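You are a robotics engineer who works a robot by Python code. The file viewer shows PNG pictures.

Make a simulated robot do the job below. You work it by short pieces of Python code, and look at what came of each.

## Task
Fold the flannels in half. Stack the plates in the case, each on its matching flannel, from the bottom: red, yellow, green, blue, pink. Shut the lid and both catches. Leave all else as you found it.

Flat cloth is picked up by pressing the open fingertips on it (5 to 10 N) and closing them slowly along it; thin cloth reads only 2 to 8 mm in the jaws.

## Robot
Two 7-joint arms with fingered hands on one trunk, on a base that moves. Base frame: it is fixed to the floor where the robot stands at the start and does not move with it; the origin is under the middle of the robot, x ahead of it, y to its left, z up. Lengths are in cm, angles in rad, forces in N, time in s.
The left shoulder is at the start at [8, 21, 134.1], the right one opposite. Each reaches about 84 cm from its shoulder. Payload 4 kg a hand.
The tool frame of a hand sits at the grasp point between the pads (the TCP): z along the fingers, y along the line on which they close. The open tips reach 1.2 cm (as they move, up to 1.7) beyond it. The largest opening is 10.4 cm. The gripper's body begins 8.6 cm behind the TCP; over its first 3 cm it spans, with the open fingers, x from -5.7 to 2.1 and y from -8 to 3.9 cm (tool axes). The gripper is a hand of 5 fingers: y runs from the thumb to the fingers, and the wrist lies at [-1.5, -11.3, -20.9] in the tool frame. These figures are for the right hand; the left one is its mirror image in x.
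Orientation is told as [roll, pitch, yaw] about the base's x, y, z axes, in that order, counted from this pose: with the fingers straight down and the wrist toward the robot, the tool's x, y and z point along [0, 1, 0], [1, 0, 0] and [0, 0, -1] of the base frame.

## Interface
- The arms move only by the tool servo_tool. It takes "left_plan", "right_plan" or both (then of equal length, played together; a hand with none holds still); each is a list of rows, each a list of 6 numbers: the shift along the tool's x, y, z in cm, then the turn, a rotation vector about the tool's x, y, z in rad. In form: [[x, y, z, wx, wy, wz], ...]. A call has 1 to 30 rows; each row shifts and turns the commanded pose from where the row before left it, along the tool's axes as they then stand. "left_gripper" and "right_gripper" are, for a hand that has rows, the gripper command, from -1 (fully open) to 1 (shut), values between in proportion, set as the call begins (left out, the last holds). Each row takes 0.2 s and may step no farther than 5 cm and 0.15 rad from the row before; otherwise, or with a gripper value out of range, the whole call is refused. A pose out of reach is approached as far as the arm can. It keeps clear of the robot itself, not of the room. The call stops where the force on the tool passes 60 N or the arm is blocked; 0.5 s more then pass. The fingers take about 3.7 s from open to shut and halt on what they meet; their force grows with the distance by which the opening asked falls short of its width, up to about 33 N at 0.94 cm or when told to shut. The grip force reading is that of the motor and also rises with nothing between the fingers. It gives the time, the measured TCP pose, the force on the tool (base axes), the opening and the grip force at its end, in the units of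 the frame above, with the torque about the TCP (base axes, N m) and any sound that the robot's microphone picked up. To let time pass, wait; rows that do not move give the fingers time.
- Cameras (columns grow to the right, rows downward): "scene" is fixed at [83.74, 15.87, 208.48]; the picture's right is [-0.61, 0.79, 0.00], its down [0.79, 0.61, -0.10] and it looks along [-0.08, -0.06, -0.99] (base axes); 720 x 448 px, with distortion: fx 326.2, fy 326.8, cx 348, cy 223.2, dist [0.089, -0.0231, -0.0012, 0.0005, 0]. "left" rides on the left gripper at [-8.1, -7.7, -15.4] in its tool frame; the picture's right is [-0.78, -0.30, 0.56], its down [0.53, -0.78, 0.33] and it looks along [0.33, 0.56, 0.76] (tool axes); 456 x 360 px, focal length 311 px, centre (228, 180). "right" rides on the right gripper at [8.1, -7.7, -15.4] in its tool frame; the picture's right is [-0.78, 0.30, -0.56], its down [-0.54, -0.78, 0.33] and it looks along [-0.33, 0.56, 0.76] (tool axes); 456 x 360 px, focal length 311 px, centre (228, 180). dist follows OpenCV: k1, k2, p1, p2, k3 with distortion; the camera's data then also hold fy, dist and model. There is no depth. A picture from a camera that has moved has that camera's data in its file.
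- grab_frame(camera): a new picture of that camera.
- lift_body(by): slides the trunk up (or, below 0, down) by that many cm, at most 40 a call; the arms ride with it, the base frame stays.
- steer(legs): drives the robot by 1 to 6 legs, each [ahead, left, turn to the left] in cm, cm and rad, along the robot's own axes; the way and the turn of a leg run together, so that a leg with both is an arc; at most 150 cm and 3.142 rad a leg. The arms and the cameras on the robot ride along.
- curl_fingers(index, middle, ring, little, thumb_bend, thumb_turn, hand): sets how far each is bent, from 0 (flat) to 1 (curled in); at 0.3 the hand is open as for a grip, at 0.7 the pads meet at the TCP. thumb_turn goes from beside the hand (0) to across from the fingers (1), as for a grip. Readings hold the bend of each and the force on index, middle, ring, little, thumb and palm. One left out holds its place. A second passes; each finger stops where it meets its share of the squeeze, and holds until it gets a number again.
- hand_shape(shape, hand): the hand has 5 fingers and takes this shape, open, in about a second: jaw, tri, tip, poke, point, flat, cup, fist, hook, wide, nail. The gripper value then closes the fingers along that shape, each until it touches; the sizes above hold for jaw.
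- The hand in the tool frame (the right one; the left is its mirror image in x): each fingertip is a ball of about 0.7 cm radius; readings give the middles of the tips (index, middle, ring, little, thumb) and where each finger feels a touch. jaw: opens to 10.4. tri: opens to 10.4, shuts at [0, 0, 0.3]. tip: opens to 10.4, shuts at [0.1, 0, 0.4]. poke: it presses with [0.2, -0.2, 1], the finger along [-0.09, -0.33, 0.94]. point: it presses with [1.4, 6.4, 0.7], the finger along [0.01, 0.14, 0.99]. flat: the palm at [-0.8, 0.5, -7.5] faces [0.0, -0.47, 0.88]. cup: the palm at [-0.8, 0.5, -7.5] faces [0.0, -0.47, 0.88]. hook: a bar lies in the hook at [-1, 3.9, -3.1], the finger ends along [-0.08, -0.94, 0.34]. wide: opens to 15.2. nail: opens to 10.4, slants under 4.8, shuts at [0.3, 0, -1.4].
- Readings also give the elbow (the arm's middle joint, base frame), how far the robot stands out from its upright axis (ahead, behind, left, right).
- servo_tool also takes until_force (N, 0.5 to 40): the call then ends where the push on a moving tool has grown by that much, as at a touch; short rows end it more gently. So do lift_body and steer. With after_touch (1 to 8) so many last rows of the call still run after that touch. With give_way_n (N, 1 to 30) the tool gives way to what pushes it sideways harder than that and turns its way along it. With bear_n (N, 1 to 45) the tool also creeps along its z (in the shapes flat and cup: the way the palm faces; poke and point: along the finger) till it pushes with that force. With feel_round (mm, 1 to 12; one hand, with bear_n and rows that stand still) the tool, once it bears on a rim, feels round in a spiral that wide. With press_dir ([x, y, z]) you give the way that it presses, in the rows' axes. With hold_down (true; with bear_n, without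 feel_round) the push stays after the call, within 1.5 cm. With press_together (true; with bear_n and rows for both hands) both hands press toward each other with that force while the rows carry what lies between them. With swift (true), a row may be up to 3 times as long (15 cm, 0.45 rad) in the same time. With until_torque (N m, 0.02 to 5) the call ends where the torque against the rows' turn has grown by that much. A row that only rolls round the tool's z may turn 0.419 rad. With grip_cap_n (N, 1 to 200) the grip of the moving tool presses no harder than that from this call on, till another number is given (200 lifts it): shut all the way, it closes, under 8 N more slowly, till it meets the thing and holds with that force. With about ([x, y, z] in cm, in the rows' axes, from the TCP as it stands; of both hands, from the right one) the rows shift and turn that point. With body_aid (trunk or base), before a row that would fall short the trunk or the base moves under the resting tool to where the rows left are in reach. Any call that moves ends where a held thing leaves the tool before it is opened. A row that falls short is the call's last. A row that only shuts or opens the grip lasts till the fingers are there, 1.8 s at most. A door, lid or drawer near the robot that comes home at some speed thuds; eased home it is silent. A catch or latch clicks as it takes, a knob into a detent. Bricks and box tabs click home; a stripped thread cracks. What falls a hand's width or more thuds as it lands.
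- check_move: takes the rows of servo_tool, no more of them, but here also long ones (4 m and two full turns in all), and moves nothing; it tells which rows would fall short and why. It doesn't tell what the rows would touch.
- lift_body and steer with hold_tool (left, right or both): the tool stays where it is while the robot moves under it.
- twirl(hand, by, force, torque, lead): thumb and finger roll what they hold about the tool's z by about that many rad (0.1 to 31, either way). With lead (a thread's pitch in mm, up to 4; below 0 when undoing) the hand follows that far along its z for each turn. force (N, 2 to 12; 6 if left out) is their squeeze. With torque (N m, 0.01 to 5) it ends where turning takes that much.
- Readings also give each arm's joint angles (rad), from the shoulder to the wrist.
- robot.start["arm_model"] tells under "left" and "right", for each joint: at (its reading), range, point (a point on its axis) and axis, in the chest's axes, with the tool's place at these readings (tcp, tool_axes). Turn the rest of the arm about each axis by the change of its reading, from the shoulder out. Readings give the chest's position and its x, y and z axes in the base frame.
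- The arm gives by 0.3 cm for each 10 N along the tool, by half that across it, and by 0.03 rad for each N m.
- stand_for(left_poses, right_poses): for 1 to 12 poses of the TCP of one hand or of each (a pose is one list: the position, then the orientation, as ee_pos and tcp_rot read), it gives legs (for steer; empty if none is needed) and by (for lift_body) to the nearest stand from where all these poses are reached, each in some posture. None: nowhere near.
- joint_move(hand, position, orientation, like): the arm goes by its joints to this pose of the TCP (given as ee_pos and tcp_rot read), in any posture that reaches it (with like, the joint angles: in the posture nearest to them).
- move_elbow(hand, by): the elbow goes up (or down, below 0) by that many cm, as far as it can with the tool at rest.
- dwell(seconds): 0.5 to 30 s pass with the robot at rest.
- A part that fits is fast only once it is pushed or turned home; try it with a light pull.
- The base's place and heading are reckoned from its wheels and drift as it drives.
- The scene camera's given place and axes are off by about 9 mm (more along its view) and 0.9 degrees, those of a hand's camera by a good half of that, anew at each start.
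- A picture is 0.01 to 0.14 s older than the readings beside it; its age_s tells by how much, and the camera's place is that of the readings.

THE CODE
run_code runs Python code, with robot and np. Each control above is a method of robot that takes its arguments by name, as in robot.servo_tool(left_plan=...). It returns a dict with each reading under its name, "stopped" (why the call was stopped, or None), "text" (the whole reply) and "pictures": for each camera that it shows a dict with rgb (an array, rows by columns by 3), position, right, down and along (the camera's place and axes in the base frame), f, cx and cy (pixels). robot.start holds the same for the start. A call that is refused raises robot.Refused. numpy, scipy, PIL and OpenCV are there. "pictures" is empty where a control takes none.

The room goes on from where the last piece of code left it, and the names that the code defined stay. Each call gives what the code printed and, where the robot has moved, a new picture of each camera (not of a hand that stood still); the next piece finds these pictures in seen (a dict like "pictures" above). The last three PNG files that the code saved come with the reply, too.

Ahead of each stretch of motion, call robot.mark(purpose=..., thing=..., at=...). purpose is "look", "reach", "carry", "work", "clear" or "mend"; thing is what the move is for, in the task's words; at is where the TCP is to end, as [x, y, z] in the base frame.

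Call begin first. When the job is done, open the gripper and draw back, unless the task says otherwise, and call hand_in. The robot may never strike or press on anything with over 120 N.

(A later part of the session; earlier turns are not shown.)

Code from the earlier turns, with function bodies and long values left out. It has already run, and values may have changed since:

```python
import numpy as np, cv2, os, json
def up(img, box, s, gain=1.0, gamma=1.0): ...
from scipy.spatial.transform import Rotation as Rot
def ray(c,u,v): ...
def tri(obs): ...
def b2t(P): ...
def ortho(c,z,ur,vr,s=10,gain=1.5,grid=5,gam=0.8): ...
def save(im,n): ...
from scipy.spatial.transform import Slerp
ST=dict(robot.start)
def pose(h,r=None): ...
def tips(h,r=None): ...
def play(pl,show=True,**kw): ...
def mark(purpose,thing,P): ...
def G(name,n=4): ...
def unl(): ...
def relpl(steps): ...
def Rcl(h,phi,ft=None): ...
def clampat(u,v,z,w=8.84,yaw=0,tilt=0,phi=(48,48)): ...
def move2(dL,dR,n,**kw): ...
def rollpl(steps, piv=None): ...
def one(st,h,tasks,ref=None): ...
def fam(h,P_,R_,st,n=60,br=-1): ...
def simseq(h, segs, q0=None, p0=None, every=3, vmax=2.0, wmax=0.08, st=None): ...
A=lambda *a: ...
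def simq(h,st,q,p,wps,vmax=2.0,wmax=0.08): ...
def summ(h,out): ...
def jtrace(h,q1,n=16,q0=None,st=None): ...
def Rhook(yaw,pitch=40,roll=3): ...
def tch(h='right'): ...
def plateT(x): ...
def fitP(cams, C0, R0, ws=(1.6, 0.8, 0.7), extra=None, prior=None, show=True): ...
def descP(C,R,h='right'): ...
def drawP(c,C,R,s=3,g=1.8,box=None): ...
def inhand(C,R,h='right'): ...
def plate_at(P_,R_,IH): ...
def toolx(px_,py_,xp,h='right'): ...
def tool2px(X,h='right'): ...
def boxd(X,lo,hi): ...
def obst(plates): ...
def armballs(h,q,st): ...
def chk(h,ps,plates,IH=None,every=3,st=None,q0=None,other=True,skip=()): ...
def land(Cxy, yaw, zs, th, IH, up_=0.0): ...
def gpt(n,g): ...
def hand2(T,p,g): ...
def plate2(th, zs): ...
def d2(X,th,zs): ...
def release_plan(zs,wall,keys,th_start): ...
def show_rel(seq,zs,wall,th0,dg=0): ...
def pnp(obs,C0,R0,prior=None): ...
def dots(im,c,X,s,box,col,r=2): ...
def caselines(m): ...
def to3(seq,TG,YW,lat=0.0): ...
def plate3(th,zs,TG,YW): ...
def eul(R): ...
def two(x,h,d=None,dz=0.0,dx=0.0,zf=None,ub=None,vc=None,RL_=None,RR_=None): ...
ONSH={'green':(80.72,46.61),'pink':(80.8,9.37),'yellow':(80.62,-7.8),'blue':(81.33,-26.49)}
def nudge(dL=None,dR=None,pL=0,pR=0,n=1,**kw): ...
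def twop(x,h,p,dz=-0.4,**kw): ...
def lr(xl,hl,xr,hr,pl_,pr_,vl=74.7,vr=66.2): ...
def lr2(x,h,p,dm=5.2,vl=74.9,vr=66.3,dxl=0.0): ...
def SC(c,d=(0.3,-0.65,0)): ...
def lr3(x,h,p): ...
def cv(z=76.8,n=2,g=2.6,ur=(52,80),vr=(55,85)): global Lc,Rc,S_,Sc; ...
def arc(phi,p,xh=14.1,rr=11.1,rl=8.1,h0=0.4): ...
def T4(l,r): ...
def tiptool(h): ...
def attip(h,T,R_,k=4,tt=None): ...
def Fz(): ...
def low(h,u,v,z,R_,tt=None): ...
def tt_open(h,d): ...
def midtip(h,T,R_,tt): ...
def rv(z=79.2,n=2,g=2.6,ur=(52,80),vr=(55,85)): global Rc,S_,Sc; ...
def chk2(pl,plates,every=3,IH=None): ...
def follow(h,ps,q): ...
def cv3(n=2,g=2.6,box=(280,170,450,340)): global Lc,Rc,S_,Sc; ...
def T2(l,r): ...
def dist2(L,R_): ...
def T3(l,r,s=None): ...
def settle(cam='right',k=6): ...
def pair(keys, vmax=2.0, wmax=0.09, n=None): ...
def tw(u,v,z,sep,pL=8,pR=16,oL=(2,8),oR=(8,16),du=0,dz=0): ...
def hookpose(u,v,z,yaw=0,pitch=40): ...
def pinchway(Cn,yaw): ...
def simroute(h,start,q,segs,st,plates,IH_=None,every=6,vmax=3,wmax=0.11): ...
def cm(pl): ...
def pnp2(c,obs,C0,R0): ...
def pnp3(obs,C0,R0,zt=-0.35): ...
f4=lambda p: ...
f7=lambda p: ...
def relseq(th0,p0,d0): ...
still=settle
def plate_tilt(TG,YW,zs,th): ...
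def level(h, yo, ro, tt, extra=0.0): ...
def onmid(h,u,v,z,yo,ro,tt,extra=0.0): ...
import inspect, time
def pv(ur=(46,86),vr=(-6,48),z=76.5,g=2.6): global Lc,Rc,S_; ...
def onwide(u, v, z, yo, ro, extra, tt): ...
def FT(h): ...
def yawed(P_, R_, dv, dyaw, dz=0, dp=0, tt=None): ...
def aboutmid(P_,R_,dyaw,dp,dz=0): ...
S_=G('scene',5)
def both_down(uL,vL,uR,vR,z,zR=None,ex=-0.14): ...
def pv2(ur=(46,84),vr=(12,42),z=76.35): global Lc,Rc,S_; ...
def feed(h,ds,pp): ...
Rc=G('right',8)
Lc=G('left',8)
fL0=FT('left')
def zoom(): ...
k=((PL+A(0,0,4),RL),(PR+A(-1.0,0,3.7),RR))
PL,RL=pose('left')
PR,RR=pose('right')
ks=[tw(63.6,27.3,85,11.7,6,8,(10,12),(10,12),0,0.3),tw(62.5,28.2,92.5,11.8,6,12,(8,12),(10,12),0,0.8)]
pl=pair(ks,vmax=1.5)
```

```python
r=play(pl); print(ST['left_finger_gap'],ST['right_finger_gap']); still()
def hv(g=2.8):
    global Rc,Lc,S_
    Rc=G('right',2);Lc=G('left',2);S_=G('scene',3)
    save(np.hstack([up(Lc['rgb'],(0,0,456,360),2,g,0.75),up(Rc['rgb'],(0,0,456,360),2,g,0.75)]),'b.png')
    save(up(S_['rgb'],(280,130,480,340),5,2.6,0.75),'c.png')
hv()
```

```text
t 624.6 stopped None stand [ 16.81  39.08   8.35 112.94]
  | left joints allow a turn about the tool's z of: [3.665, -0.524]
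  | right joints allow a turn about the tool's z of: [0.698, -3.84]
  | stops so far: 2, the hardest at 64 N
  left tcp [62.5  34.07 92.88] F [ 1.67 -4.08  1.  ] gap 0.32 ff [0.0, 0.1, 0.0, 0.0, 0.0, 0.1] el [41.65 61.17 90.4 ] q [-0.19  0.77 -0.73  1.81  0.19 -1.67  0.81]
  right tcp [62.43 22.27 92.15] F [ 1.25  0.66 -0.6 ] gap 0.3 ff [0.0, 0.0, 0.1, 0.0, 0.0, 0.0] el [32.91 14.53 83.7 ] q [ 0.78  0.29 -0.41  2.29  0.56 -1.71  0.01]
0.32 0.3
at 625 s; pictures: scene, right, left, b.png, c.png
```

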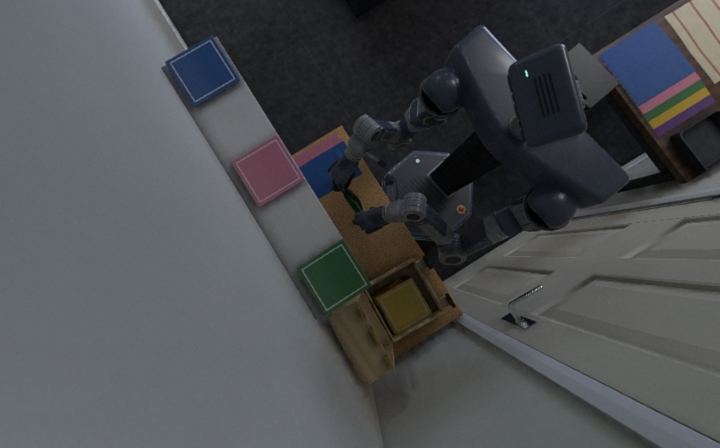

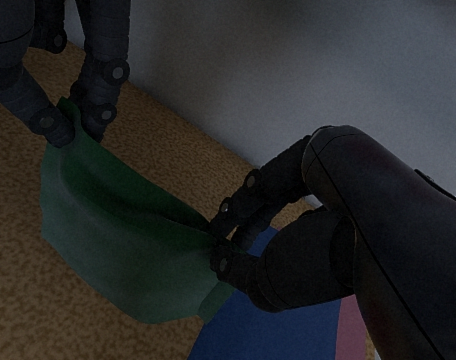

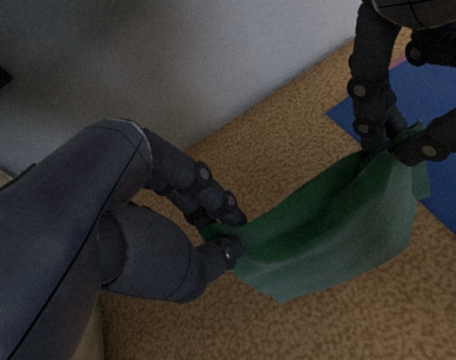

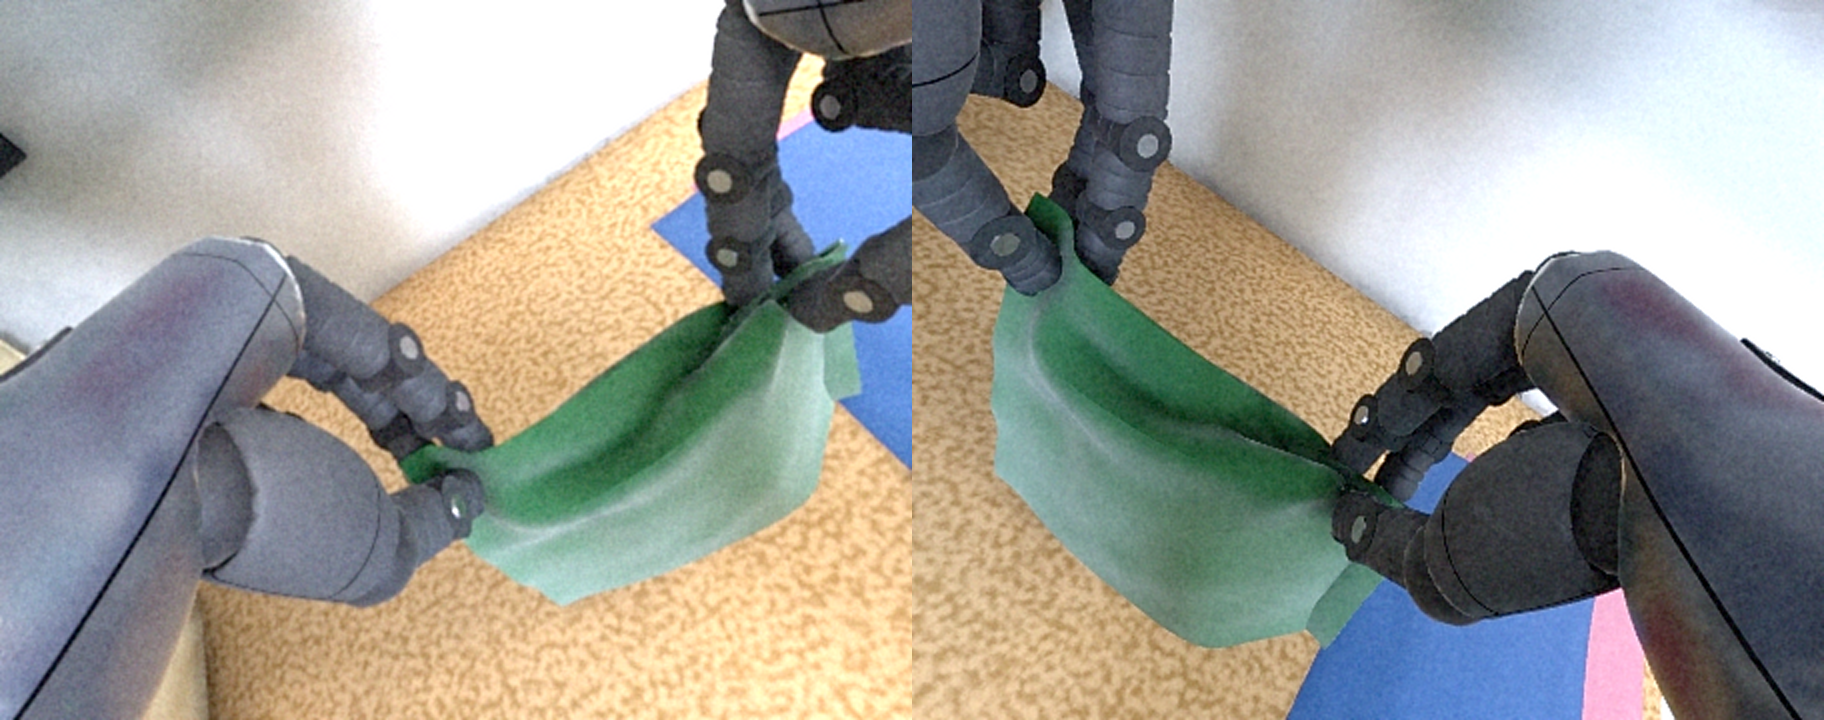

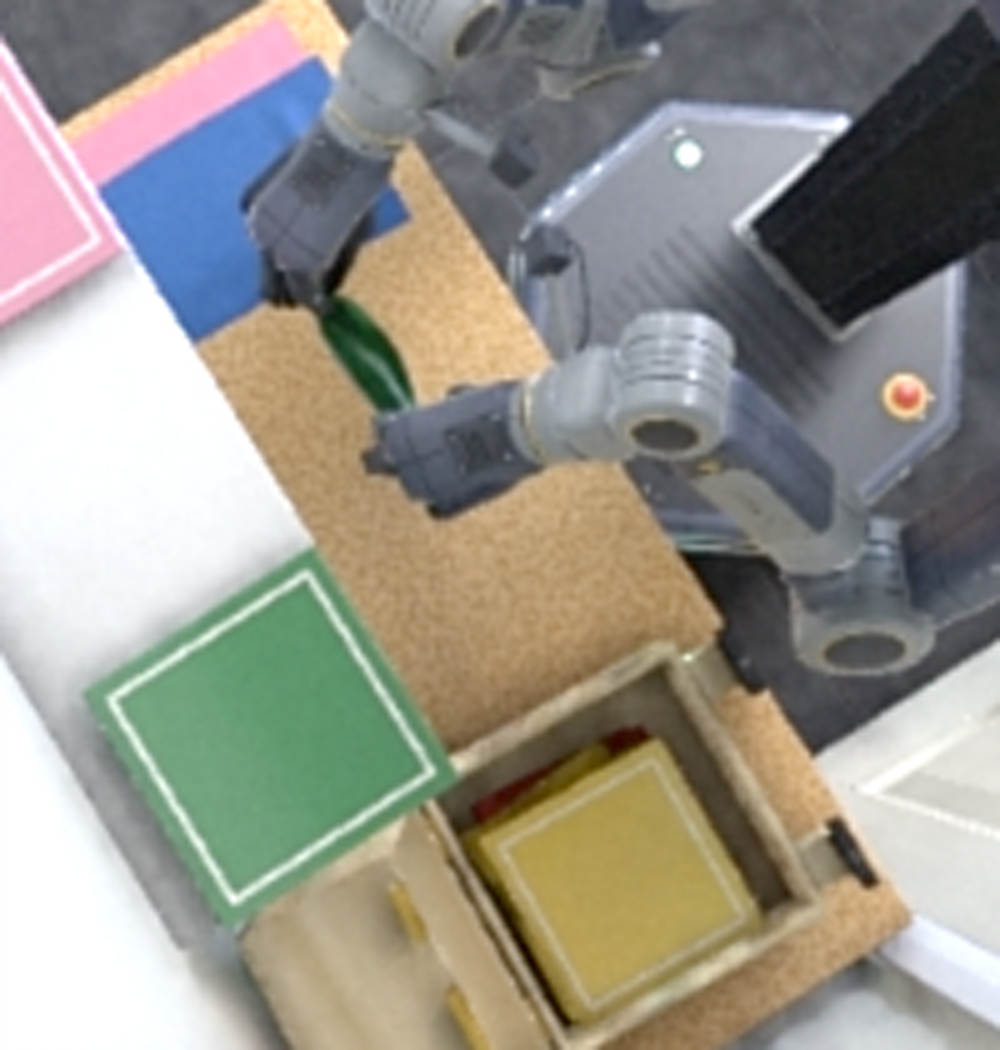

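```python
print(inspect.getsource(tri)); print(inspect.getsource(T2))
Rc=G('right',8);Lc=G('left',8)
save(np.hstack([up(Lc['rgb'],(190,100,456,330),3.5,3.0,0.75),up(Rc['rgb'],(10,100,276,330),3.5,3.6,0.75)]),'b.png')
for nm,l,r_ in (('nearleft',(563,604),(84,470)),('strip',(836,401),(412,648)),('bend',(808,496),(308,647))):
    print(nm,T2(Lc,(l[0]/2,l[1]/2),Rc,(r_[0]/2,r_[1]/2)))
```

```text
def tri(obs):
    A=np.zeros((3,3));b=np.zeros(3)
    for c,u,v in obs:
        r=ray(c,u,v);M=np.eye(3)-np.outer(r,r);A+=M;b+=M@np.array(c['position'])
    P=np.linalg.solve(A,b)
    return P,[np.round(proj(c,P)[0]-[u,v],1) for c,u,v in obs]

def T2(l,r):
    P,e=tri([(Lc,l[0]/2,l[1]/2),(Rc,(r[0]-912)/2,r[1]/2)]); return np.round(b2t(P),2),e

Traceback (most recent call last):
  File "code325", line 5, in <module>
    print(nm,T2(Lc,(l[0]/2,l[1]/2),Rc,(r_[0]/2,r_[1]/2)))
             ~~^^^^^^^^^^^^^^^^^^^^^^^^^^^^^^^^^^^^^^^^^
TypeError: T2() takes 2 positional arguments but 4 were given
at 625 s; pictures: b.png
```

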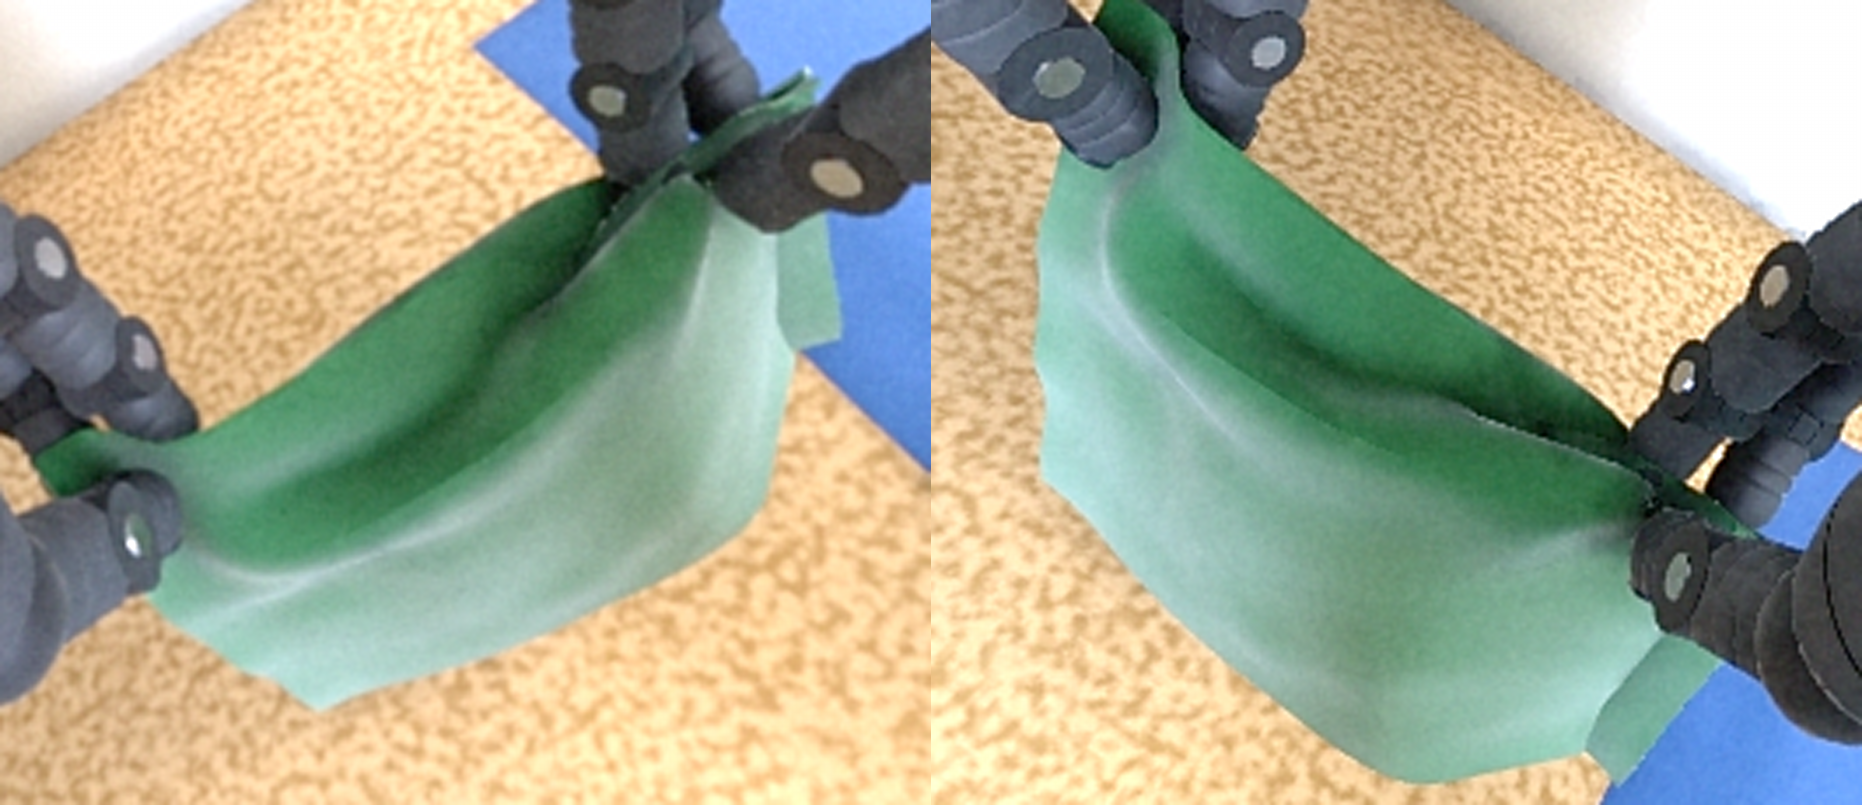

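```python
def TZ(l,r):
    P,e=tri([(Lc,190+l[0]/3.5,100+l[1]/3.5),(Rc,10+(r[0]-931)/3.5,100+r[1]/3.5)]); return np.round(b2t(P),2),e
print('near left',TZ((320,710),(1043,477)))
print('strip corner',TZ((842,338),(1620,788)))
print('near right a',TZ((765,503),(1425,783)))
print('near right b',TZ((765,503),(1585,752)))
print('near right c',TZ((795,352),(1585,752)))
print('top left',TZ((37,462),(1105,0)))
print(tips('left')[[0,1,4]],tips('right')[[0,1,4]])
```

```text
near left (array([61.28, 34.57, 79.89]), [array([-0. , -0.3]), array([-0.3,  0.2])])
strip corner (array([62.  , 18.8 , 81.25]), [array([-0.1, -0.3]), array([-0.3,  0.2])])
near right a (array([59.58, 22.98, 81.55]), [array([-0. , -0.1]), array([-0.1,  0.1])])
near right b (array([58.78, 22.8 , 87.13]), [array([ 14.7, -22.6]), array([-27.1,  -2.5])])
near right c (array([62.08, 20.04, 81.76]), [array([0. , 0.2]), array([ 0.1, -0.1])])
top left (array([62.53, 34.87, 94.08]), [array([0.3, 1.7]), array([ 1.7, -0.8])])
[[62.94 33.07 92.66]
 [63.36 34.8  92.43]
 [61.9  34.05 92.59]] [[62.84 23.34 92.09]
 [63.34 21.66 91.82]
 [61.4  22.24 91.69]]
at 625 s; pictures: none, as the robot has not moved
```

```python
import io,contextlib,itertools
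def quiet(f,*a,**k):
    with contextlib.redirect_stdout(io.StringIO()): return f(*a,**k)
def laykeys(vc,sep,top,L,dz,pL,pR,oL,oR,uend,pLe=None,pRe=None):
    # top: stack top, L: mean hang
    pLe=pL if pLe is None else pLe; pRe=pR if pRe is None else pRe
    z0=top-1+L; ks=[]
    pts=[(55.2,z0+2.0),(56.4,z0+0.2),(59.4,z0-0.5)]
    a=np.array(pts[-1]); e=np.array((uend,top+2.8))
    for f,g in ((0.3,0.18),(0.58,0.45),(0.82,0.75),(1,1)): pts.append((a[0]+f*(e[0]-a[0]),a[1]+g*(e[1]-a[1])))
    for i,(u,z) in enumerate(pts):
        w=np.clip((i-2)/4,0,1); ang=w*np.pi/2
        ks.append(tw(u,vc,z,sep,pL+w*(pLe-pL),pR+w*(pRe-pR),oL,oR,dz*np.sin(ang),dz*np.cos(ang)))
    return ks
def carrykeys(vc,sep,z,dz,pL,pR,oL,oR):
    PL,RL=pose('left'); PR,RR=pose('right'); c=(PL+PR)/2
    def mix(f,u,v,zz):
        k=tw(u,v,zz,sep,pL,pR,oL,oR,0,dz)
        sl=lambda R0,R1:Slerp([0,1],Rot.from_matrix([R0,R1]))(f).as_matrix()
        return ((k[0][0],sl(RL,k[0][1])),(k[1][0],sl(RR,k[1][1])))
    return [mix(0.35,62,c[1]+10,z-2.5),mix(0.8,60,52,z),mix(1,57.5,vc-5,z),mix(1,55.5,vc,z-1.5)]
res=[]
for oL,pL,oR,pR,pLe,pRe in [((0,6),26,(10,14),4,30,10),((-4,8),28,(10,14),4,32,10),((-2,4),28,(10,16),4,33,10),((-4,10),30,(12,14),4,34,10),((-8,10),4,(10,14),28,10,32),((-4,6),4,(10,14),28,10,33),((-10,10),4,(14,14),26,10,30),((0,4),4,(14,16),26,10,30),((-4,8),18,(24,20),4,22,10)]:
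    ks=carrykeys(71,11.7,98.5,1.6,pL,pR,oL,oR)+laykeys(71,11.7,80.1,11.9,1.6,pL,pR,oL,oR,69,pLe,pRe)
    pl=pair(ks,vmax=3); w=quiet(chk2,pl,ONSH,99); ap=min(dist2(a,b)[0] for a,b in zip(pl['left'],pl['right']))
    print(oL,pL,oR,pR,'worst %.1f apart %.1f'%(w,ap),len(pl['left']))
```

```text
(0, 6) 26 (10, 14) 4 worst -4.2 apart 0.4 25
(-4, 8) 28 (10, 14) 4 worst -3.6 apart 0.3 25
(-2, 4) 28 (10, 16) 4 worst -2.8 apart 0.3 25
(-4, 10) 30 (12, 14) 4 worst -4.3 apart 0.9 25
(-8, 10) 4 (10, 14) 28 worst -1.4 apart 2.2 25
(-4, 6) 4 (10, 14) 28 worst -1.5 apart 2.2 25
(-10, 10) 4 (14, 14) 26 worst -1.2 apart 2.3 25
(0, 4) 4 (14, 16) 26 worst -1.6 apart 2.3 25
(-4, 8) 18 (24, 20) 4 worst -2.7 apart 2.1 25
at 625 s; pictures: none, as the robot has not moved
```

```python
for oL,pL,oR,pR,pLe,pRe in [((-10,10),4,(14,14),26,10,30),((-2,4),28,(10,16),4,33,10)]:
    ks=carrykeys(71,11.7,98.5,1.6,pL,pR,oL,oR)+laykeys(71,11.7,80.1,11.9,1.6,pL,pR,oL,oR,69,pLe,pRe)
    pl=pair(ks,vmax=3); w=chk2(pl,ONSH,2); print()
```

```text
0  l [62.5 35.  93.3] q[-0.2  0.8 -0.7  1.8  0.2 -1.7  0.8] 4.3 k1#18 r [62.4 23.2 92.5] q[ 0.8  0.3 -0.4  2.3  0.5 -1.7  0. ] 10.7 shelf#6 | apart 2.3
 2  l [62.3 39.7 95.4] q[-0.1  0.8 -0.7  1.9  0.2 -1.8  0.8] 4.3 k1#18 r [62.3 28.  94. ] q[ 0.6  0.3 -0.5  2.3  0.4 -1.7  0.2] 9.9 shelf#6 | apart 2.7
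 4  l [61.9 45.2 97.1] q[ 0.   0.8 -0.6  2.   0.3 -1.9  0.7] 4.6 k1#18 r [61.9 33.5 95.5] q[ 0.5  0.4 -0.6  2.3  0.3 -1.6  0.4] 9.4 shelf#6 | apart 3.2
 6  l [61.2 50.8 98.5] q[ 0.1  0.8 -0.5  2.1  0.3 -2.   0.6] 5.5 k1#18 r [61.2 39.1 96.9] q[ 0.3  0.4 -0.7  2.3  0.1 -1.6  0.6] 7.9 table#18 | apart 3.9
 8  l [60.2 56.6 99.3] q[ 0.3  0.8 -0.5  2.1  0.4 -2.   0.6] 7.4 k2#18 r [60.2 44.9 97.7] q[ 0.1  0.5 -0.8  2.2 -0.1 -1.6  0.7] 7.1 table#18 | apart 4.8
10  l [59.3 62.3 99.3] q[ 0.5  0.8 -0.5  2.1  0.6 -2.   0.5] 6.1 lever#21 r [59.3 50.6 97.7] q[-0.1  0.6 -0.8  2.1 -0.2 -1.6  0.9] 7.4 table#18 | apart 5.3
12  l [58.3 68.1 99.3] q[ 0.6  0.8 -0.4  2.1  0.6 -2.   0.4] 3.3 lever#21 r [58.3 56.4 97.7] q[-0.2  0.7 -0.9  2.  -0.3 -1.6  1. ] 8.5 table#18 | apart 5.7
14  l [56.8 74.  99.1] q[ 0.8  0.8 -0.3  2.1  0.7 -2.   0.2] 0.2 lever#22 r [56.8 62.3 97.5] q[-0.4  0.8 -0.9  1.8 -0.3 -1.6  1.1] 10.2 table#18 | apart 6.0
15  l [55.6 76.7 98.1] q[ 0.8  0.7 -0.3  2.   0.7 -2.   0.1] -1.2 lever#22 r [55.6 65.  96.5] q[-0.5  0.8 -0.9  1.7 -0.3 -1.6  1.2] 9.7 k1#11 | apart 6.0
16  l [55.3 76.8 95.9] q[ 0.9  0.7 -0.3  2.   0.7 -1.9  0.1] -1.1 lever#23 r [55.3 65.2 94.3] q[-0.5  0.8 -0.9  1.7 -0.4 -1.6  1.2] 7.4 k1#11 | apart 6.0
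17  l [55.6 76.8 92.8] q[ 0.9  0.6 -0.4  2.   0.7 -1.9 -0. ] -0.5 lever#24 r [55.6 65.2 91.2] q[-0.4  0.7 -0.9  1.7 -0.4 -1.5  1.3] 4.5 k1#11 | apart 6.0
18  l [58.1 76.8 91.6] q[ 0.8  0.6 -0.4  2.   0.6 -1.8 -0. ] -0.9 lever#24 r [58.1 65.2 90. ] q[-0.4  0.7 -0.9  1.6 -0.4 -1.4  1.3] 4.6 k1#11 | apart 6.0
19  l [60.9 76.9 90.7] q[ 0.8  0.6 -0.4  1.9  0.6 -1.7 -0. ] -0.4 lever#23 r [60.7 65.1 89.2] q[-0.4  0.7 -0.9  1.6 -0.4 -1.3  1.3] 6.1 k1#11 | apart 6.1
20  l [63.5 76.8 89.3] q[ 0.8  0.6 -0.4  1.8  0.6 -1.6 -0. ] 0.3 lever#23 r [62.7 65.2 87.9] q[-0.3  0.7 -0.9  1.5 -0.4 -1.3  1.3] 7.0 k1#4 | apart 6.3
22  l [67.8 76.8 85.4] q[ 0.7  0.5 -0.5  1.7  0.5 -1.4 -0.1] 2.0 arch#2 r [66.3 65.2 84.7] q[-0.3  0.7 -1.   1.4 -0.4 -1.1  1.3] 4.8 k1#4 | apart 6.1
24  l [69.8 76.8 82.9] q[ 0.7  0.5 -0.5  1.6  0.5 -1.2 -0.1] 1.2 cL#8 r [68.2 65.2 82.9] q[-0.3  0.7 -1.   1.3 -0.5 -1.   1.4] 3.8 k1#3 | apart 5.7

 0  l [62.5 35.  93.3] q[-0.2  0.8 -0.7  1.8  0.2 -1.7  0.8] 4.3 k1#18 r [62.4 23.2 92.5] q[ 0.8  0.3 -0.4  2.3  0.5 -1.7  0. ] 10.7 shelf#6 | apart 2.0
 2  l [62.3 39.7 95.4] q[-0.1  0.8 -0.7  1.9  0.2 -1.7  0.7] 4.7 k1#18 r [62.3 28.  94. ] q[ 0.6  0.4 -0.5  2.3  0.4 -1.8  0.3] 9.4 table#18 | apart 1.1
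 3  l [62.1 42.4 96.4] q[-0.   0.7 -0.7  2.   0.2 -1.7  0.7] 5.1 k1#18 r [62.1 30.7 94.8] q[ 0.5  0.5 -0.5  2.3  0.4 -1.8  0.4] 8.3 table#18 | apart 0.6
 4  l [61.9 45.2 97.1] q[ 0.1  0.7 -0.7  2.1  0.2 -1.7  0.6] 5.8 k1#18 r [61.9 33.5 95.5] q[ 0.4  0.5 -0.6  2.3  0.4 -1.8  0.5] 7.6 table#18 | apart 0.4
 5  l [61.6 48.  97.8] q[ 0.1  0.7 -0.7  2.1  0.2 -1.8  0.6] 6.9 k1#18 r [61.6 36.3 96.2] q[ 0.3  0.6 -0.6  2.2  0.3 -1.9  0.6] 7.4 table#18 | apart 0.3
 6  l [61.2 50.8 98.5] q[ 0.2  0.6 -0.7  2.2  0.2 -1.7  0.5] 8.1 k1#18 r [61.2 39.1 96.9] q[ 0.2  0.7 -0.6  2.2  0.3 -1.9  0.7] 7.8 table#18 | apart 0.4
 7  l [60.7 53.7 99. ] q[ 0.3  0.6 -0.7  2.3  0.2 -1.7  0.5] 9.7 k1#18 r [60.7 42.  97.4] q[ 0.1  0.7 -0.6  2.1  0.3 -1.9  0.8] 8.6 table#18 | apart 0.7
 8  l [60.2 56.6 99.3] q[ 0.4  0.6 -0.6  2.3  0.2 -1.7  0.4] 11.2 shelf#6 r [60.2 44.9 97.7] q[ 0.1  0.8 -0.7  2.1  0.2 -1.9  0.9] 8.8 shelf#6 | apart 1.1
10  l [59.3 62.3 99.3] q[ 0.6  0.5 -0.6  2.3  0.4 -1.6  0.2] 9.9 lever#22 r [59.3 50.6 97.7] q[-0.1  0.8 -0.7  2.   0.2 -1.9  1. ] 9.6 shelf#6 | apart 1.8
12  l [58.3 68.1 99.3] q[ 0.8  0.4 -0.4  2.3  0.6 -1.6  0. ] 6.7 lever#23 r [58.3 56.4 97.7] q[-0.3  0.9 -0.7  1.8  0.2 -1.9  1.1] 10.4 shelf#6 | apart 2.3
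14  l [56.8 74.  99.1] q[ 0.9  0.4 -0.3  2.3  0.8 -1.6 -0.2] 2.2 lever#24 r [56.8 62.3 97.5] q[-0.4  1.  -0.7  1.6  0.1 -1.8  1.2] 11.2 k1#11 | apart 2.7
15  l [55.6 76.7 98.1] q[ 1.   0.4 -0.3  2.2  0.9 -1.6 -0.3] -0.1 lever#24 r [55.6 65.  96.5] q[-0.5  1.  -0.7  1.6  0.1 -1.8  1.3] 10.1 k1#11 | apart 2.7
16  l [55.3 76.8 95.9] q[ 1.   0.3 -0.3  2.2  0.8 -1.5 -0.4] -1.3 lever#3 r [55.3 65.2 94.3] q[-0.5  1.  -0.8  1.6  0.1 -1.8  1.3] 7.8 k1#11 | apart 2.7
17  l [55.6 76.8 92.8] q[ 1.   0.2 -0.3  2.2  0.8 -1.4 -0.5] -2.8 lever#2 r [55.6 65.2 91.2] q[-0.5  0.9 -0.8  1.5  0.  -1.7  1.3] 4.8 k1#11 | apart 2.7
18  l [58.1 76.8 91.6] q[ 1.   0.2 -0.3  2.1  0.8 -1.4 -0.5] -2.8 lever#2 r [58.1 65.2 90. ] q[-0.4  0.9 -0.8  1.5  0.1 -1.6  1.3] 4.7 k1#11 | apart 2.7
19  l [60.9 76.9 90.7] q[ 0.9  0.2 -0.4  2.   0.7 -1.3 -0.5] -2.8 lever#2 r [60.7 65.1 89.2] q[-0.4  0.9 -0.8  1.4  0.1 -1.5  1.2] 6.1 k1#11 | apart 2.6
20  l [63.5 76.8 89.3] q[ 0.9  0.2 -0.4  1.9  0.7 -1.2 -0.5] -1.8 lever#2 r [62.7 65.2 87.9] q[-0.4  0.9 -0.8  1.4  0.  -1.5  1.2] 7.3 cR#8 | apart 2.3
21  l [65.7 76.8 87.5] q[ 0.8  0.2 -0.4  1.9  0.7 -1.1 -0.5] 0.6 lever#2 r [64.6 65.2 86.4] q[-0.3  0.9 -0.8  1.3  0.  -1.4  1.2] 6.2 cR#8 | apart 2.3
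22  l [67.8 76.8 85.4] q[ 0.8  0.2 -0.4  1.8  0.7 -0.9 -0.6] 2.2 arch#2 r [66.3 65.2 84.7] q[-0.3  0.8 -0.8  1.3  0.  -1.3  1.2] 5.4 cR#8 | apart 2.5
24  l [69.8 76.8 82.9] q[ 0.8  0.2 -0.4  1.6  0.8 -0.8 -0.6] 1.5 cL#8 r [68.2 65.2 82.9] q[-0.3  0.8 -0.8  1.2 -0.  -1.2  1.2] 4.2 lidlo#6 | apart 3.0

at 625 s; pictures: none, as the robot has not moved
```

```python
t0=time.time(); res=[]
for yl,rl,pL in itertools.product((-20,-12,-4,4),(-8,-2,4,10),(4,12)):
    oL=(yl,rl); oR=(12,15); pR=pL+22
    ks=carrykeys(70.7,11.7,98.5,1.6,pL,pR,oL,oR)+laykeys(70.7,11.7,80.1,11.9,1.6,pL,pR,oL,oR,69,max(pL,8),pR)
    pl=pair(ks,vmax=4.5); w=quiet(chk2,pl,ONSH,99); ap=min(dist2(a,b)[0] for a,b in zip(pl['left'],pl['right']))
    print(oL,pL,'worst %.1f apart %.1f'%(w,ap))
print(time.time()-t0)
```

```text
(-20, -8) 4 worst -9.0 apart 1.3
(-20, -8) 12 worst -9.0 apart 1.2
(-20, -2) 4 worst -9.0 apart 1.9
(-20, -2) 12 worst -9.0 apart 1.9
(-20, 4) 4 worst -9.0 apart 2.1
(-20, 4) 12 worst -9.0 apart 2.1
(-20, 10) 4 worst -9.0 apart 2.2
(-20, 10) 12 worst 1.4 apart 2.2
(-12, -8) 4 worst -9.0 apart 1.6
(-12, -8) 12 worst -9.0 apart 1.6
(-12, -2) 4 worst -9.0 apart 2.0
(-12, -2) 12 worst -9.0 apart 2.0
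(-12, 4) 4 worst -9.0 apart 2.2
(-12, 4) 12 worst 1.4 apart 2.2
(-12, 10) 4 worst -0.9 apart 2.3
(-12, 10) 12 worst -0.1 apart 2.3
(-4, -8) 4 worst -9.0 apart 1.7
(-4, -8) 12 worst -9.0 apart 1.8
(-4, -2) 4 worst -1.1 apart 2.1
(-4, -2) 12 worst 1.5 apart 2.1
(-4, 4) 4 worst -1.2 apart 2.2
(-4, 4) 12 worst 0.1 apart 2.2
(-4, 10) 4 worst -1.7 apart 2.3
(-4, 10) 12 worst -1.7 apart 2.3
(4, -8) 4 worst -0.8 apart 1.7
(4, -8) 12 worst 1.4 apart 1.9
(4, -2) 4 worst -1.1 apart 2.2
(4, -2) 12 worst 0.0 apart 2.2
(4, 4) 4 worst -1.9 apart 2.3
(4, 4) 12 worst -1.8 apart 2.3
(4, 10) 4 worst -2.8 apart 2.4
(4, 10) 12 worst -3.3 apart 2.4
4.179887294769287
at 625 s; pictures: none, as the robot has not moved
```

```python
oL,pL,oR,pR=(-4,-2),13,(13,15),32
kc=carrykeys(70.7,11.8,98.2,1.6,pL,pR,oL,oR); kl=laykeys(70.7,11.8,80.1,11.9,1.6,pL,pR,oL,oR,69,pL,pR)
pl=pair(kc+kl,vmax=3); print(chk2(pl,ONSH,2)); print(cm(pl))
```

```text
0  l [62.5 35.  93.3] q[-0.2  0.8 -0.7  1.8  0.2 -1.7  0.8] 4.3 k1#18 r [62.4 23.2 92.4] q[ 0.8  0.3 -0.4  2.3  0.5 -1.7  0. ] 10.8 shelf#6 | apart 2.2
 2  l [62.3 39.7 95.2] q[-0.1  0.8 -0.7  1.9  0.2 -1.8  0.7] 4.4 k1#18 r [62.3 27.9 93.8] q[ 0.6  0.3 -0.5  2.3  0.4 -1.6  0.2] 10.1 shelf#6 | apart 2.1
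 4  l [61.9 45.2 96.8] q[ 0.   0.8 -0.7  2.   0.2 -1.9  0.7] 4.7 k1#18 r [61.9 33.4 95.2] q[ 0.5  0.3 -0.6  2.4  0.2 -1.6  0.3] 9.9 shelf#6 | apart 2.1
 6  l [61.2 50.8 98.1] q[ 0.1  0.8 -0.6  2.1  0.2 -1.9  0.6] 5.7 k1#18 r [61.2 39.  96.5] q[ 0.3  0.3 -0.7  2.3  0.  -1.5  0.5] 9.5 table#18 | apart 2.3
 8  l [60.2 56.4 99. ] q[ 0.3  0.8 -0.6  2.2  0.3 -2.   0.5] 7.6 k1#18 r [60.2 44.6 97.4] q[ 0.1  0.4 -0.8  2.3 -0.2 -1.5  0.7] 8.2 table#18 | apart 2.6
10  l [59.3 62.1 99. ] q[ 0.4  0.7 -0.5  2.2  0.3 -2.   0.3] 8.7 lever#21 r [59.3 50.3 97.4] q[-0.   0.5 -0.9  2.2 -0.3 -1.5  0.9] 7.3 table#18 | apart 2.8
12  l [58.4 67.9 99. ] q[ 0.6  0.7 -0.5  2.2  0.4 -1.9  0.2] 6.3 lever#21 r [58.4 56.1 97.4] q[-0.2  0.6 -0.9  2.  -0.4 -1.5  1. ] 7.5 table#18 | apart 3.0
14  l [56.8 73.7 98.8] q[ 0.7  0.7 -0.4  2.2  0.5 -1.9  0. ] 3.2 lever#22 r [56.8 61.9 97.2] q[-0.4  0.7 -0.9  1.8 -0.5 -1.6  1.1] 8.8 table#18 | apart 3.2
16  l [55.3 76.6 95.6] q[ 0.9  0.5 -0.3  2.2  0.6 -1.8 -0.2] 2.2 lever#23 r [55.3 64.8 94. ] q[-0.5  0.7 -0.9  1.7 -0.5 -1.5  1.3] 7.1 k1#11 | apart 3.2
18  l [58.3 76.6 91.5] q[ 0.8  0.4 -0.4  2.1  0.5 -1.6 -0.2] 1.5 lever#2 r [58.3 64.8 89.9] q[-0.4  0.6 -1.   1.6 -0.5 -1.4  1.3] 4.6 k1#11 | apart 3.2
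20  l [63.5 76.6 89.3] q[ 0.7  0.5 -0.4  1.9  0.4 -1.5 -0.2] 2.8 lever#24 r [62.8 64.8 87.9] q[-0.3  0.6 -1.   1.5 -0.5 -1.2  1.3] 6.0 k1#4 | apart 3.7
22  l [67.8 76.6 85.4] q[ 0.7  0.5 -0.5  1.7  0.4 -1.3 -0.2] 3.4 cL#8 r [66.3 64.8 84.7] q[-0.3  0.6 -0.9  1.4 -0.5 -1.1  1.4] 4.1 k1#4 | apart 3.9
24  l [69.8 76.6 82.9] q[ 0.7  0.5 -0.5  1.6  0.4 -1.2 -0.2] 1.5 cL#8 r [68.2 64.8 82.9] q[-0.3  0.6 -0.9  1.3 -0.5 -1.   1.4] 3.3 k1#3 | apart 3.8
1.5034120538665405
['every row is in reach', 'left fingertips at the last pose, as now bent (base frame): [[91.8, 46.9, 82.6], [92.4, 48.6, 82.8], [90.2, 50.6, 89.3], [90.3, 51.8, 89.8], [90.9, 48.1, 82.6]]', 'right fingertips at the last pose, as now bent (base frame): [[86.7, 38.2, 83.1], [86.8, 36.4, 82.8], [82.2, 33.6, 87.5], [81.7, 32.4, 87.6], [85.2, 37.5, 82.1]]']
at 625 s; pictures: scene
```

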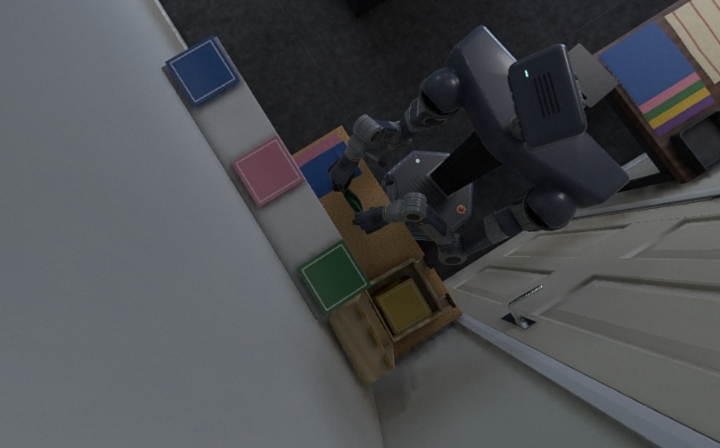

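```python
oL,pL,oR,pR=(-4,-2),13,(13,14),29
kc=carrykeys(70.7,11.85,98.0,1.6,pL,pR,oL,oR); kc[-2]=tw(58.3,65.7,98,11.85,pL,pR,oL,oR,0,1.6); kc[-1]=tw(57.2,70.7,95.5,11.85,pL,pR,oL,oR,0,1.6)
pl=pair(kc,vmax=2.6); w=quiet(chk2,pl,ONSH,2); c_=cm(pl); print(w,c_[0],len(pl['left']))
mark('carry','green flannel',A(69,70.7,83))
if w>1 and c_[0].startswith('every'):
    r=play(pl); print(ST['left_finger_gap'],ST['right_finger_gap']); still(); hv()
```

```text
1.7135165657546478 every row is in reach 20
t 630.5 stopped None stand [ 16.81  39.08   8.35 112.91]
  | left joints allow a turn about the tool's z of: [3.142, -0.873]
  | right joints allow a turn about the tool's z of: [2.618, -4.363]
  | stops so far: 2, the hardest at 64 N
  left tcp [57.02 76.68 96.16] F [ 0.49 -1.95  1.  ] gap 0.32 ff [0.0, 0.0, 0.0, 0.1, 0.0, 0.0] el [29.37 73.04 86.5 ] q [ 0.83  0.56 -0.34  2.17  0.57 -1.8  -0.14]
  right tcp [57.21 64.75 94.73] F [0.71 0.68 0.  ] gap 0.3 ff [0.0, 0.0, 0.0, 0.0, 0.0, 0.0] el [44.99 29.13 90.3 ] q [-0.46  0.76 -0.91  1.69 -0.42 -1.55  1.22]
0.32 0.3
at 631 s; pictures: scene, right, left, b.png, c.png
```

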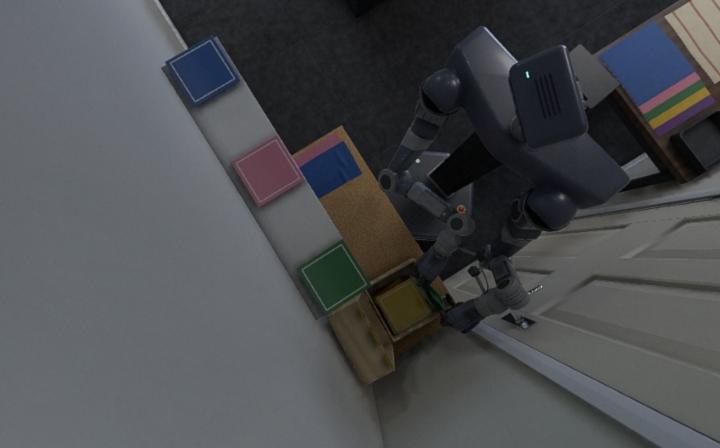

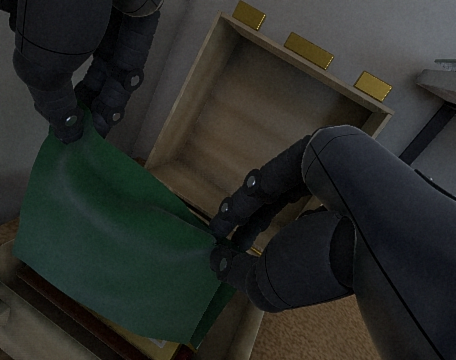

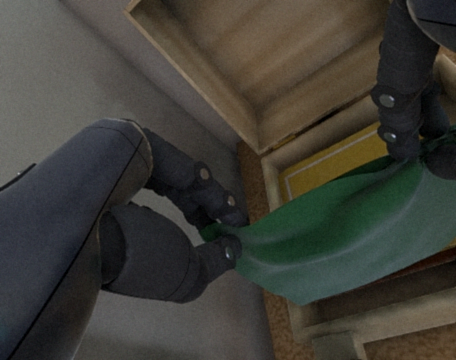

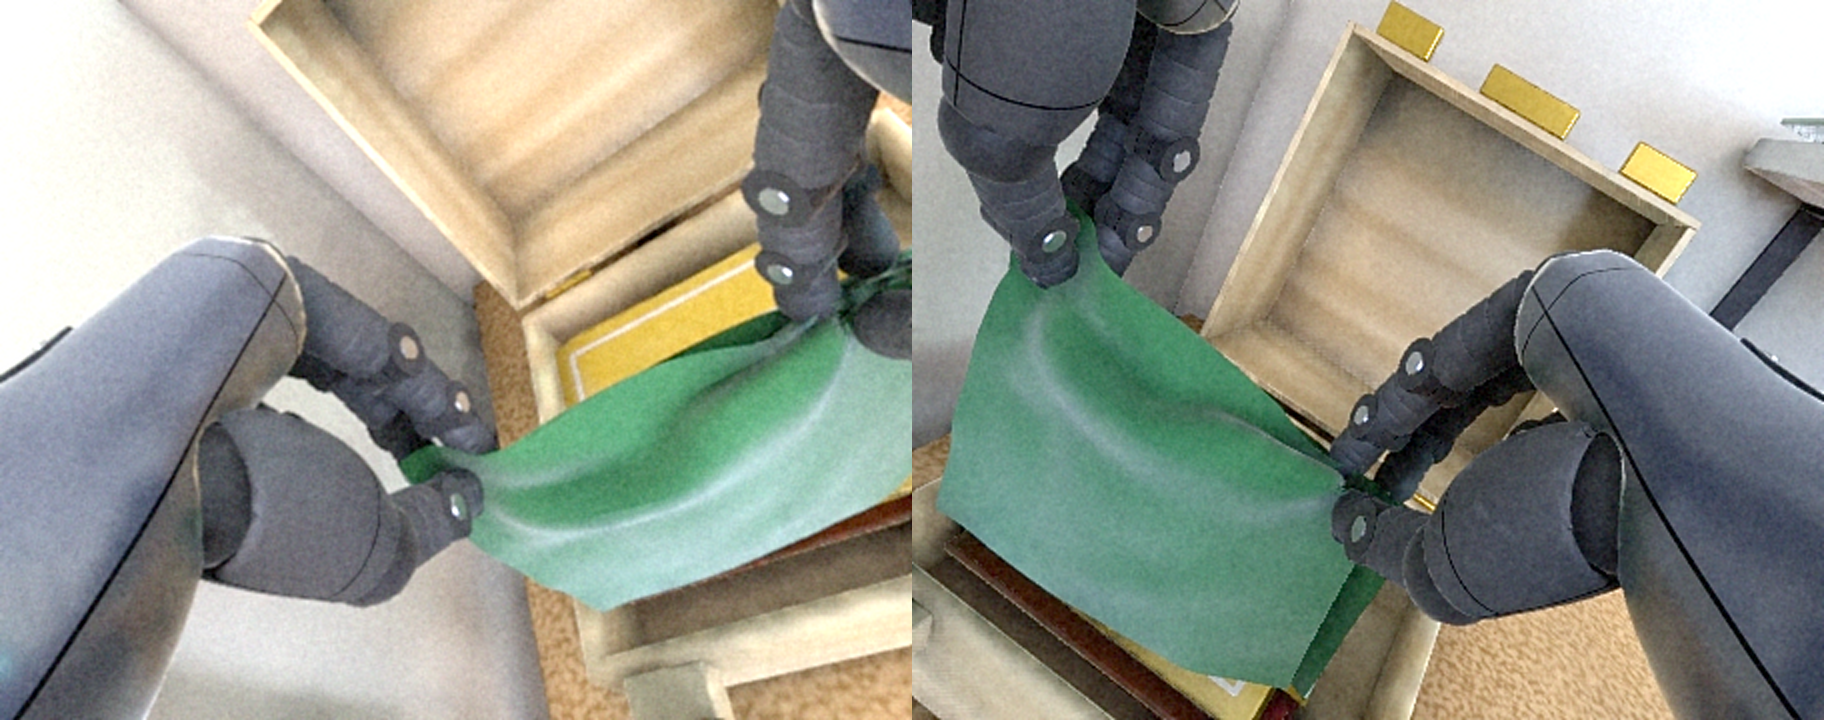

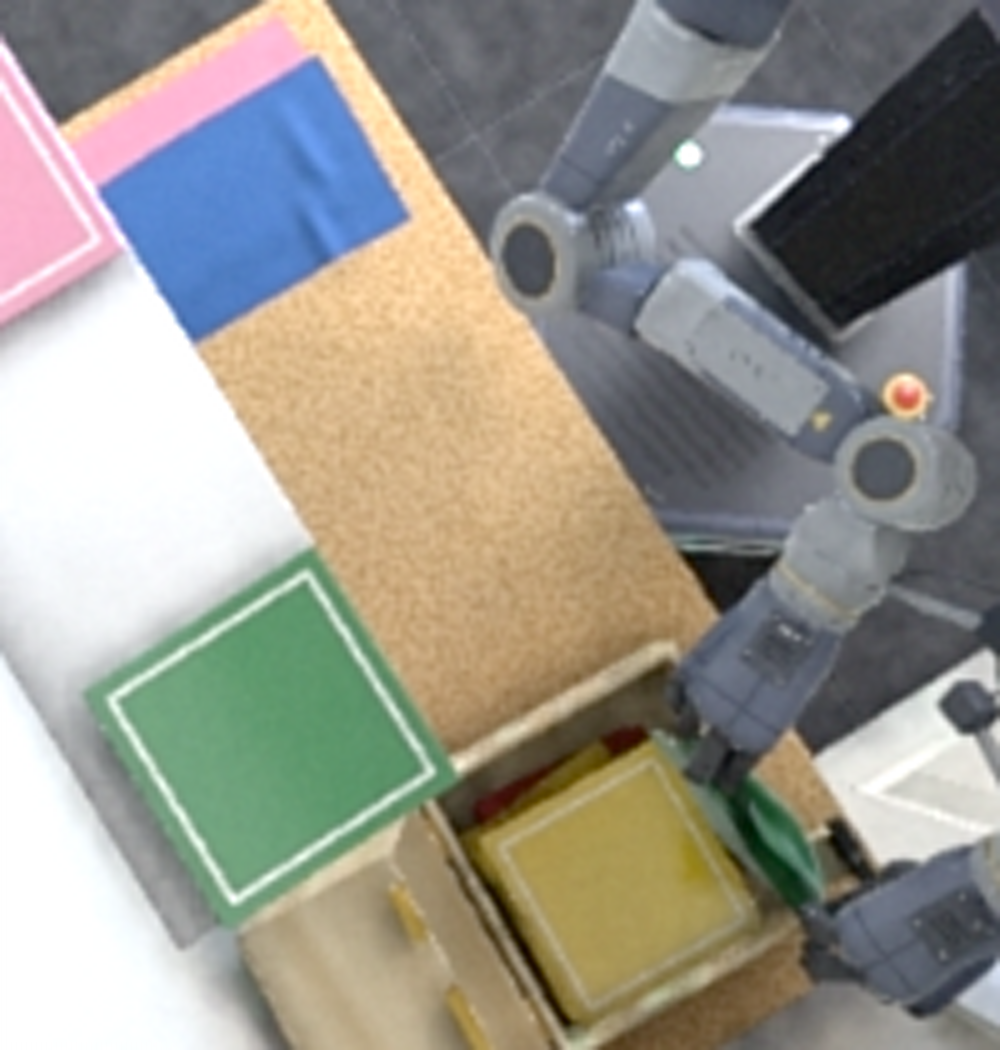

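```python
print(T2((604,610),(939,511)))
def onz(c,px,z):
    r_=b2t(ray(c,*px)); p=b2t(np.array(c['position'])); return (p+r_*(z-p[2])/r_[2]).round(2)
for nm,px in (('near R',(1290,688)),('far R',(1305,699)),('bottom mid',(1185,668)),('bottom mid2',(1060,590))):
    print(nm,[onz(Rc,((px[0]-912)/2,px[1]/2),z).tolist() for z in (83.3,84.0)])
print('L bottom',[onz(Lc,(760/2,558/2),z).tolist() for z in (83.3,84)])
Sc=SC(S_); save(ortho(Sc,84,(48,80),(55,85),24,2.6),'a.png')
```

```text
(array([56.6 , 78.68, 82.46]), [array([ 0.1, -0.1]), array([-0.2, -0.1])])
near R [[58.18, 62.93, 83.3], [57.66, 63.01, 84.0]]
far R [[58.15, 62.19, 83.3], [57.63, 62.3, 84.0]]
bottom mid [[56.4, 66.86, 83.3], [55.93, 66.82, 84.0]]
bottom mid2 [[56.16, 72.52, 83.3], [55.7, 72.3, 84.0]]
L bottom [[56.06, 71.4, 83.3], [55.8, 71.28, 84.0]]
at 631 s; pictures: a.png
```

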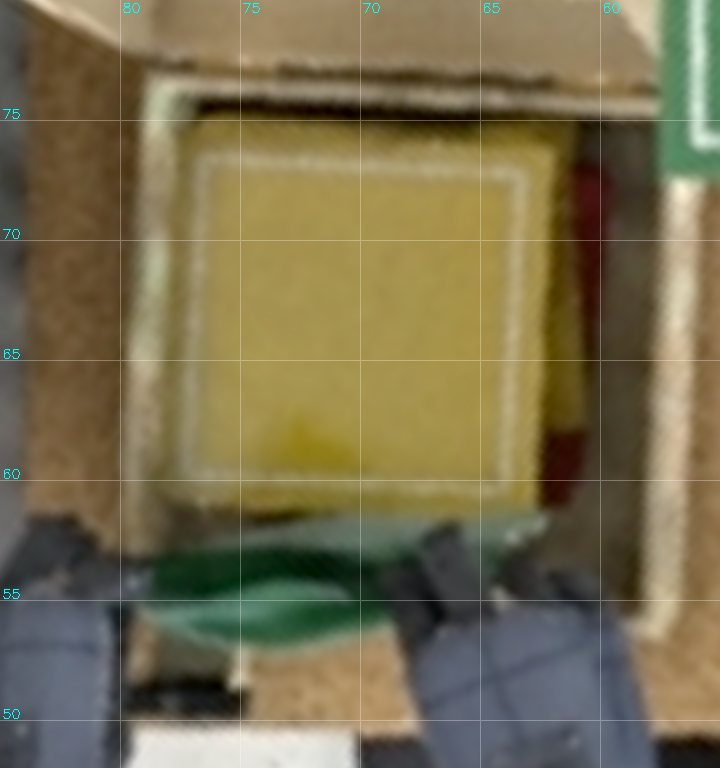

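```python
vc=70.4; sep=11.85
pts=[(56.2,93.6,0),(56.4,91.6,0),(59.4,90.9,0.05),(62.2,89.4,0.25),(64.9,87.2,0.5),(67.1,84.9,0.75),(68.7,82.9,1)]
kl=[tw(u,vc,z,sep,pL,pR,oL,oR,2.1*np.sin(w*np.pi/2),2.1*np.cos(w*np.pi/2)) for u,z,w in pts]
pl=pair(kl[:5],vmax=1.3); w=quiet(chk2,pl,ONSH,2); c_=cm(pl); print(w,c_[0],len(pl['left']))
if w>1 and c_[0].startswith('every'):
    r=play(pl); print(ST['left_finger_gap'],ST['right_finger_gap']); cv(80.4,2,2.8)
```

```text
2.0012236048642196 every row is in reach 14
t 634.0 stopped None stand [ 16.81  39.08   8.35 112.95]
  | left joints allow a turn about the tool's z of: [3.316, -1.745]
  | right joints allow a turn about the tool's z of: [2.269, -1.396]
  | stops so far: 2, the hardest at 64 N
  left tcp [65.59 76.33 87.97] F [ 0.27 -3.41 -0.3 ] gap 0.32 ff [0.0, 0.0, 0.0, 0.0, 0.1, 0.1] el [28.57 70.29 85.3 ] q [ 0.72  0.46 -0.46  1.87  0.39 -1.41 -0.18]
  right tcp [64.11 64.38 86.39] F [1.72 0.83 0.1 ] gap 0.3 ff [0.1, 0.0, 0.0, 0.1, 0.0, 0.0] el [43.94 25.33 88.3 ] q [-0.31  0.65 -0.95  1.48 -0.47 -1.21  1.3 ]
0.32 0.3
at 634 s; pictures: scene, right, left, a.png, b.png
```

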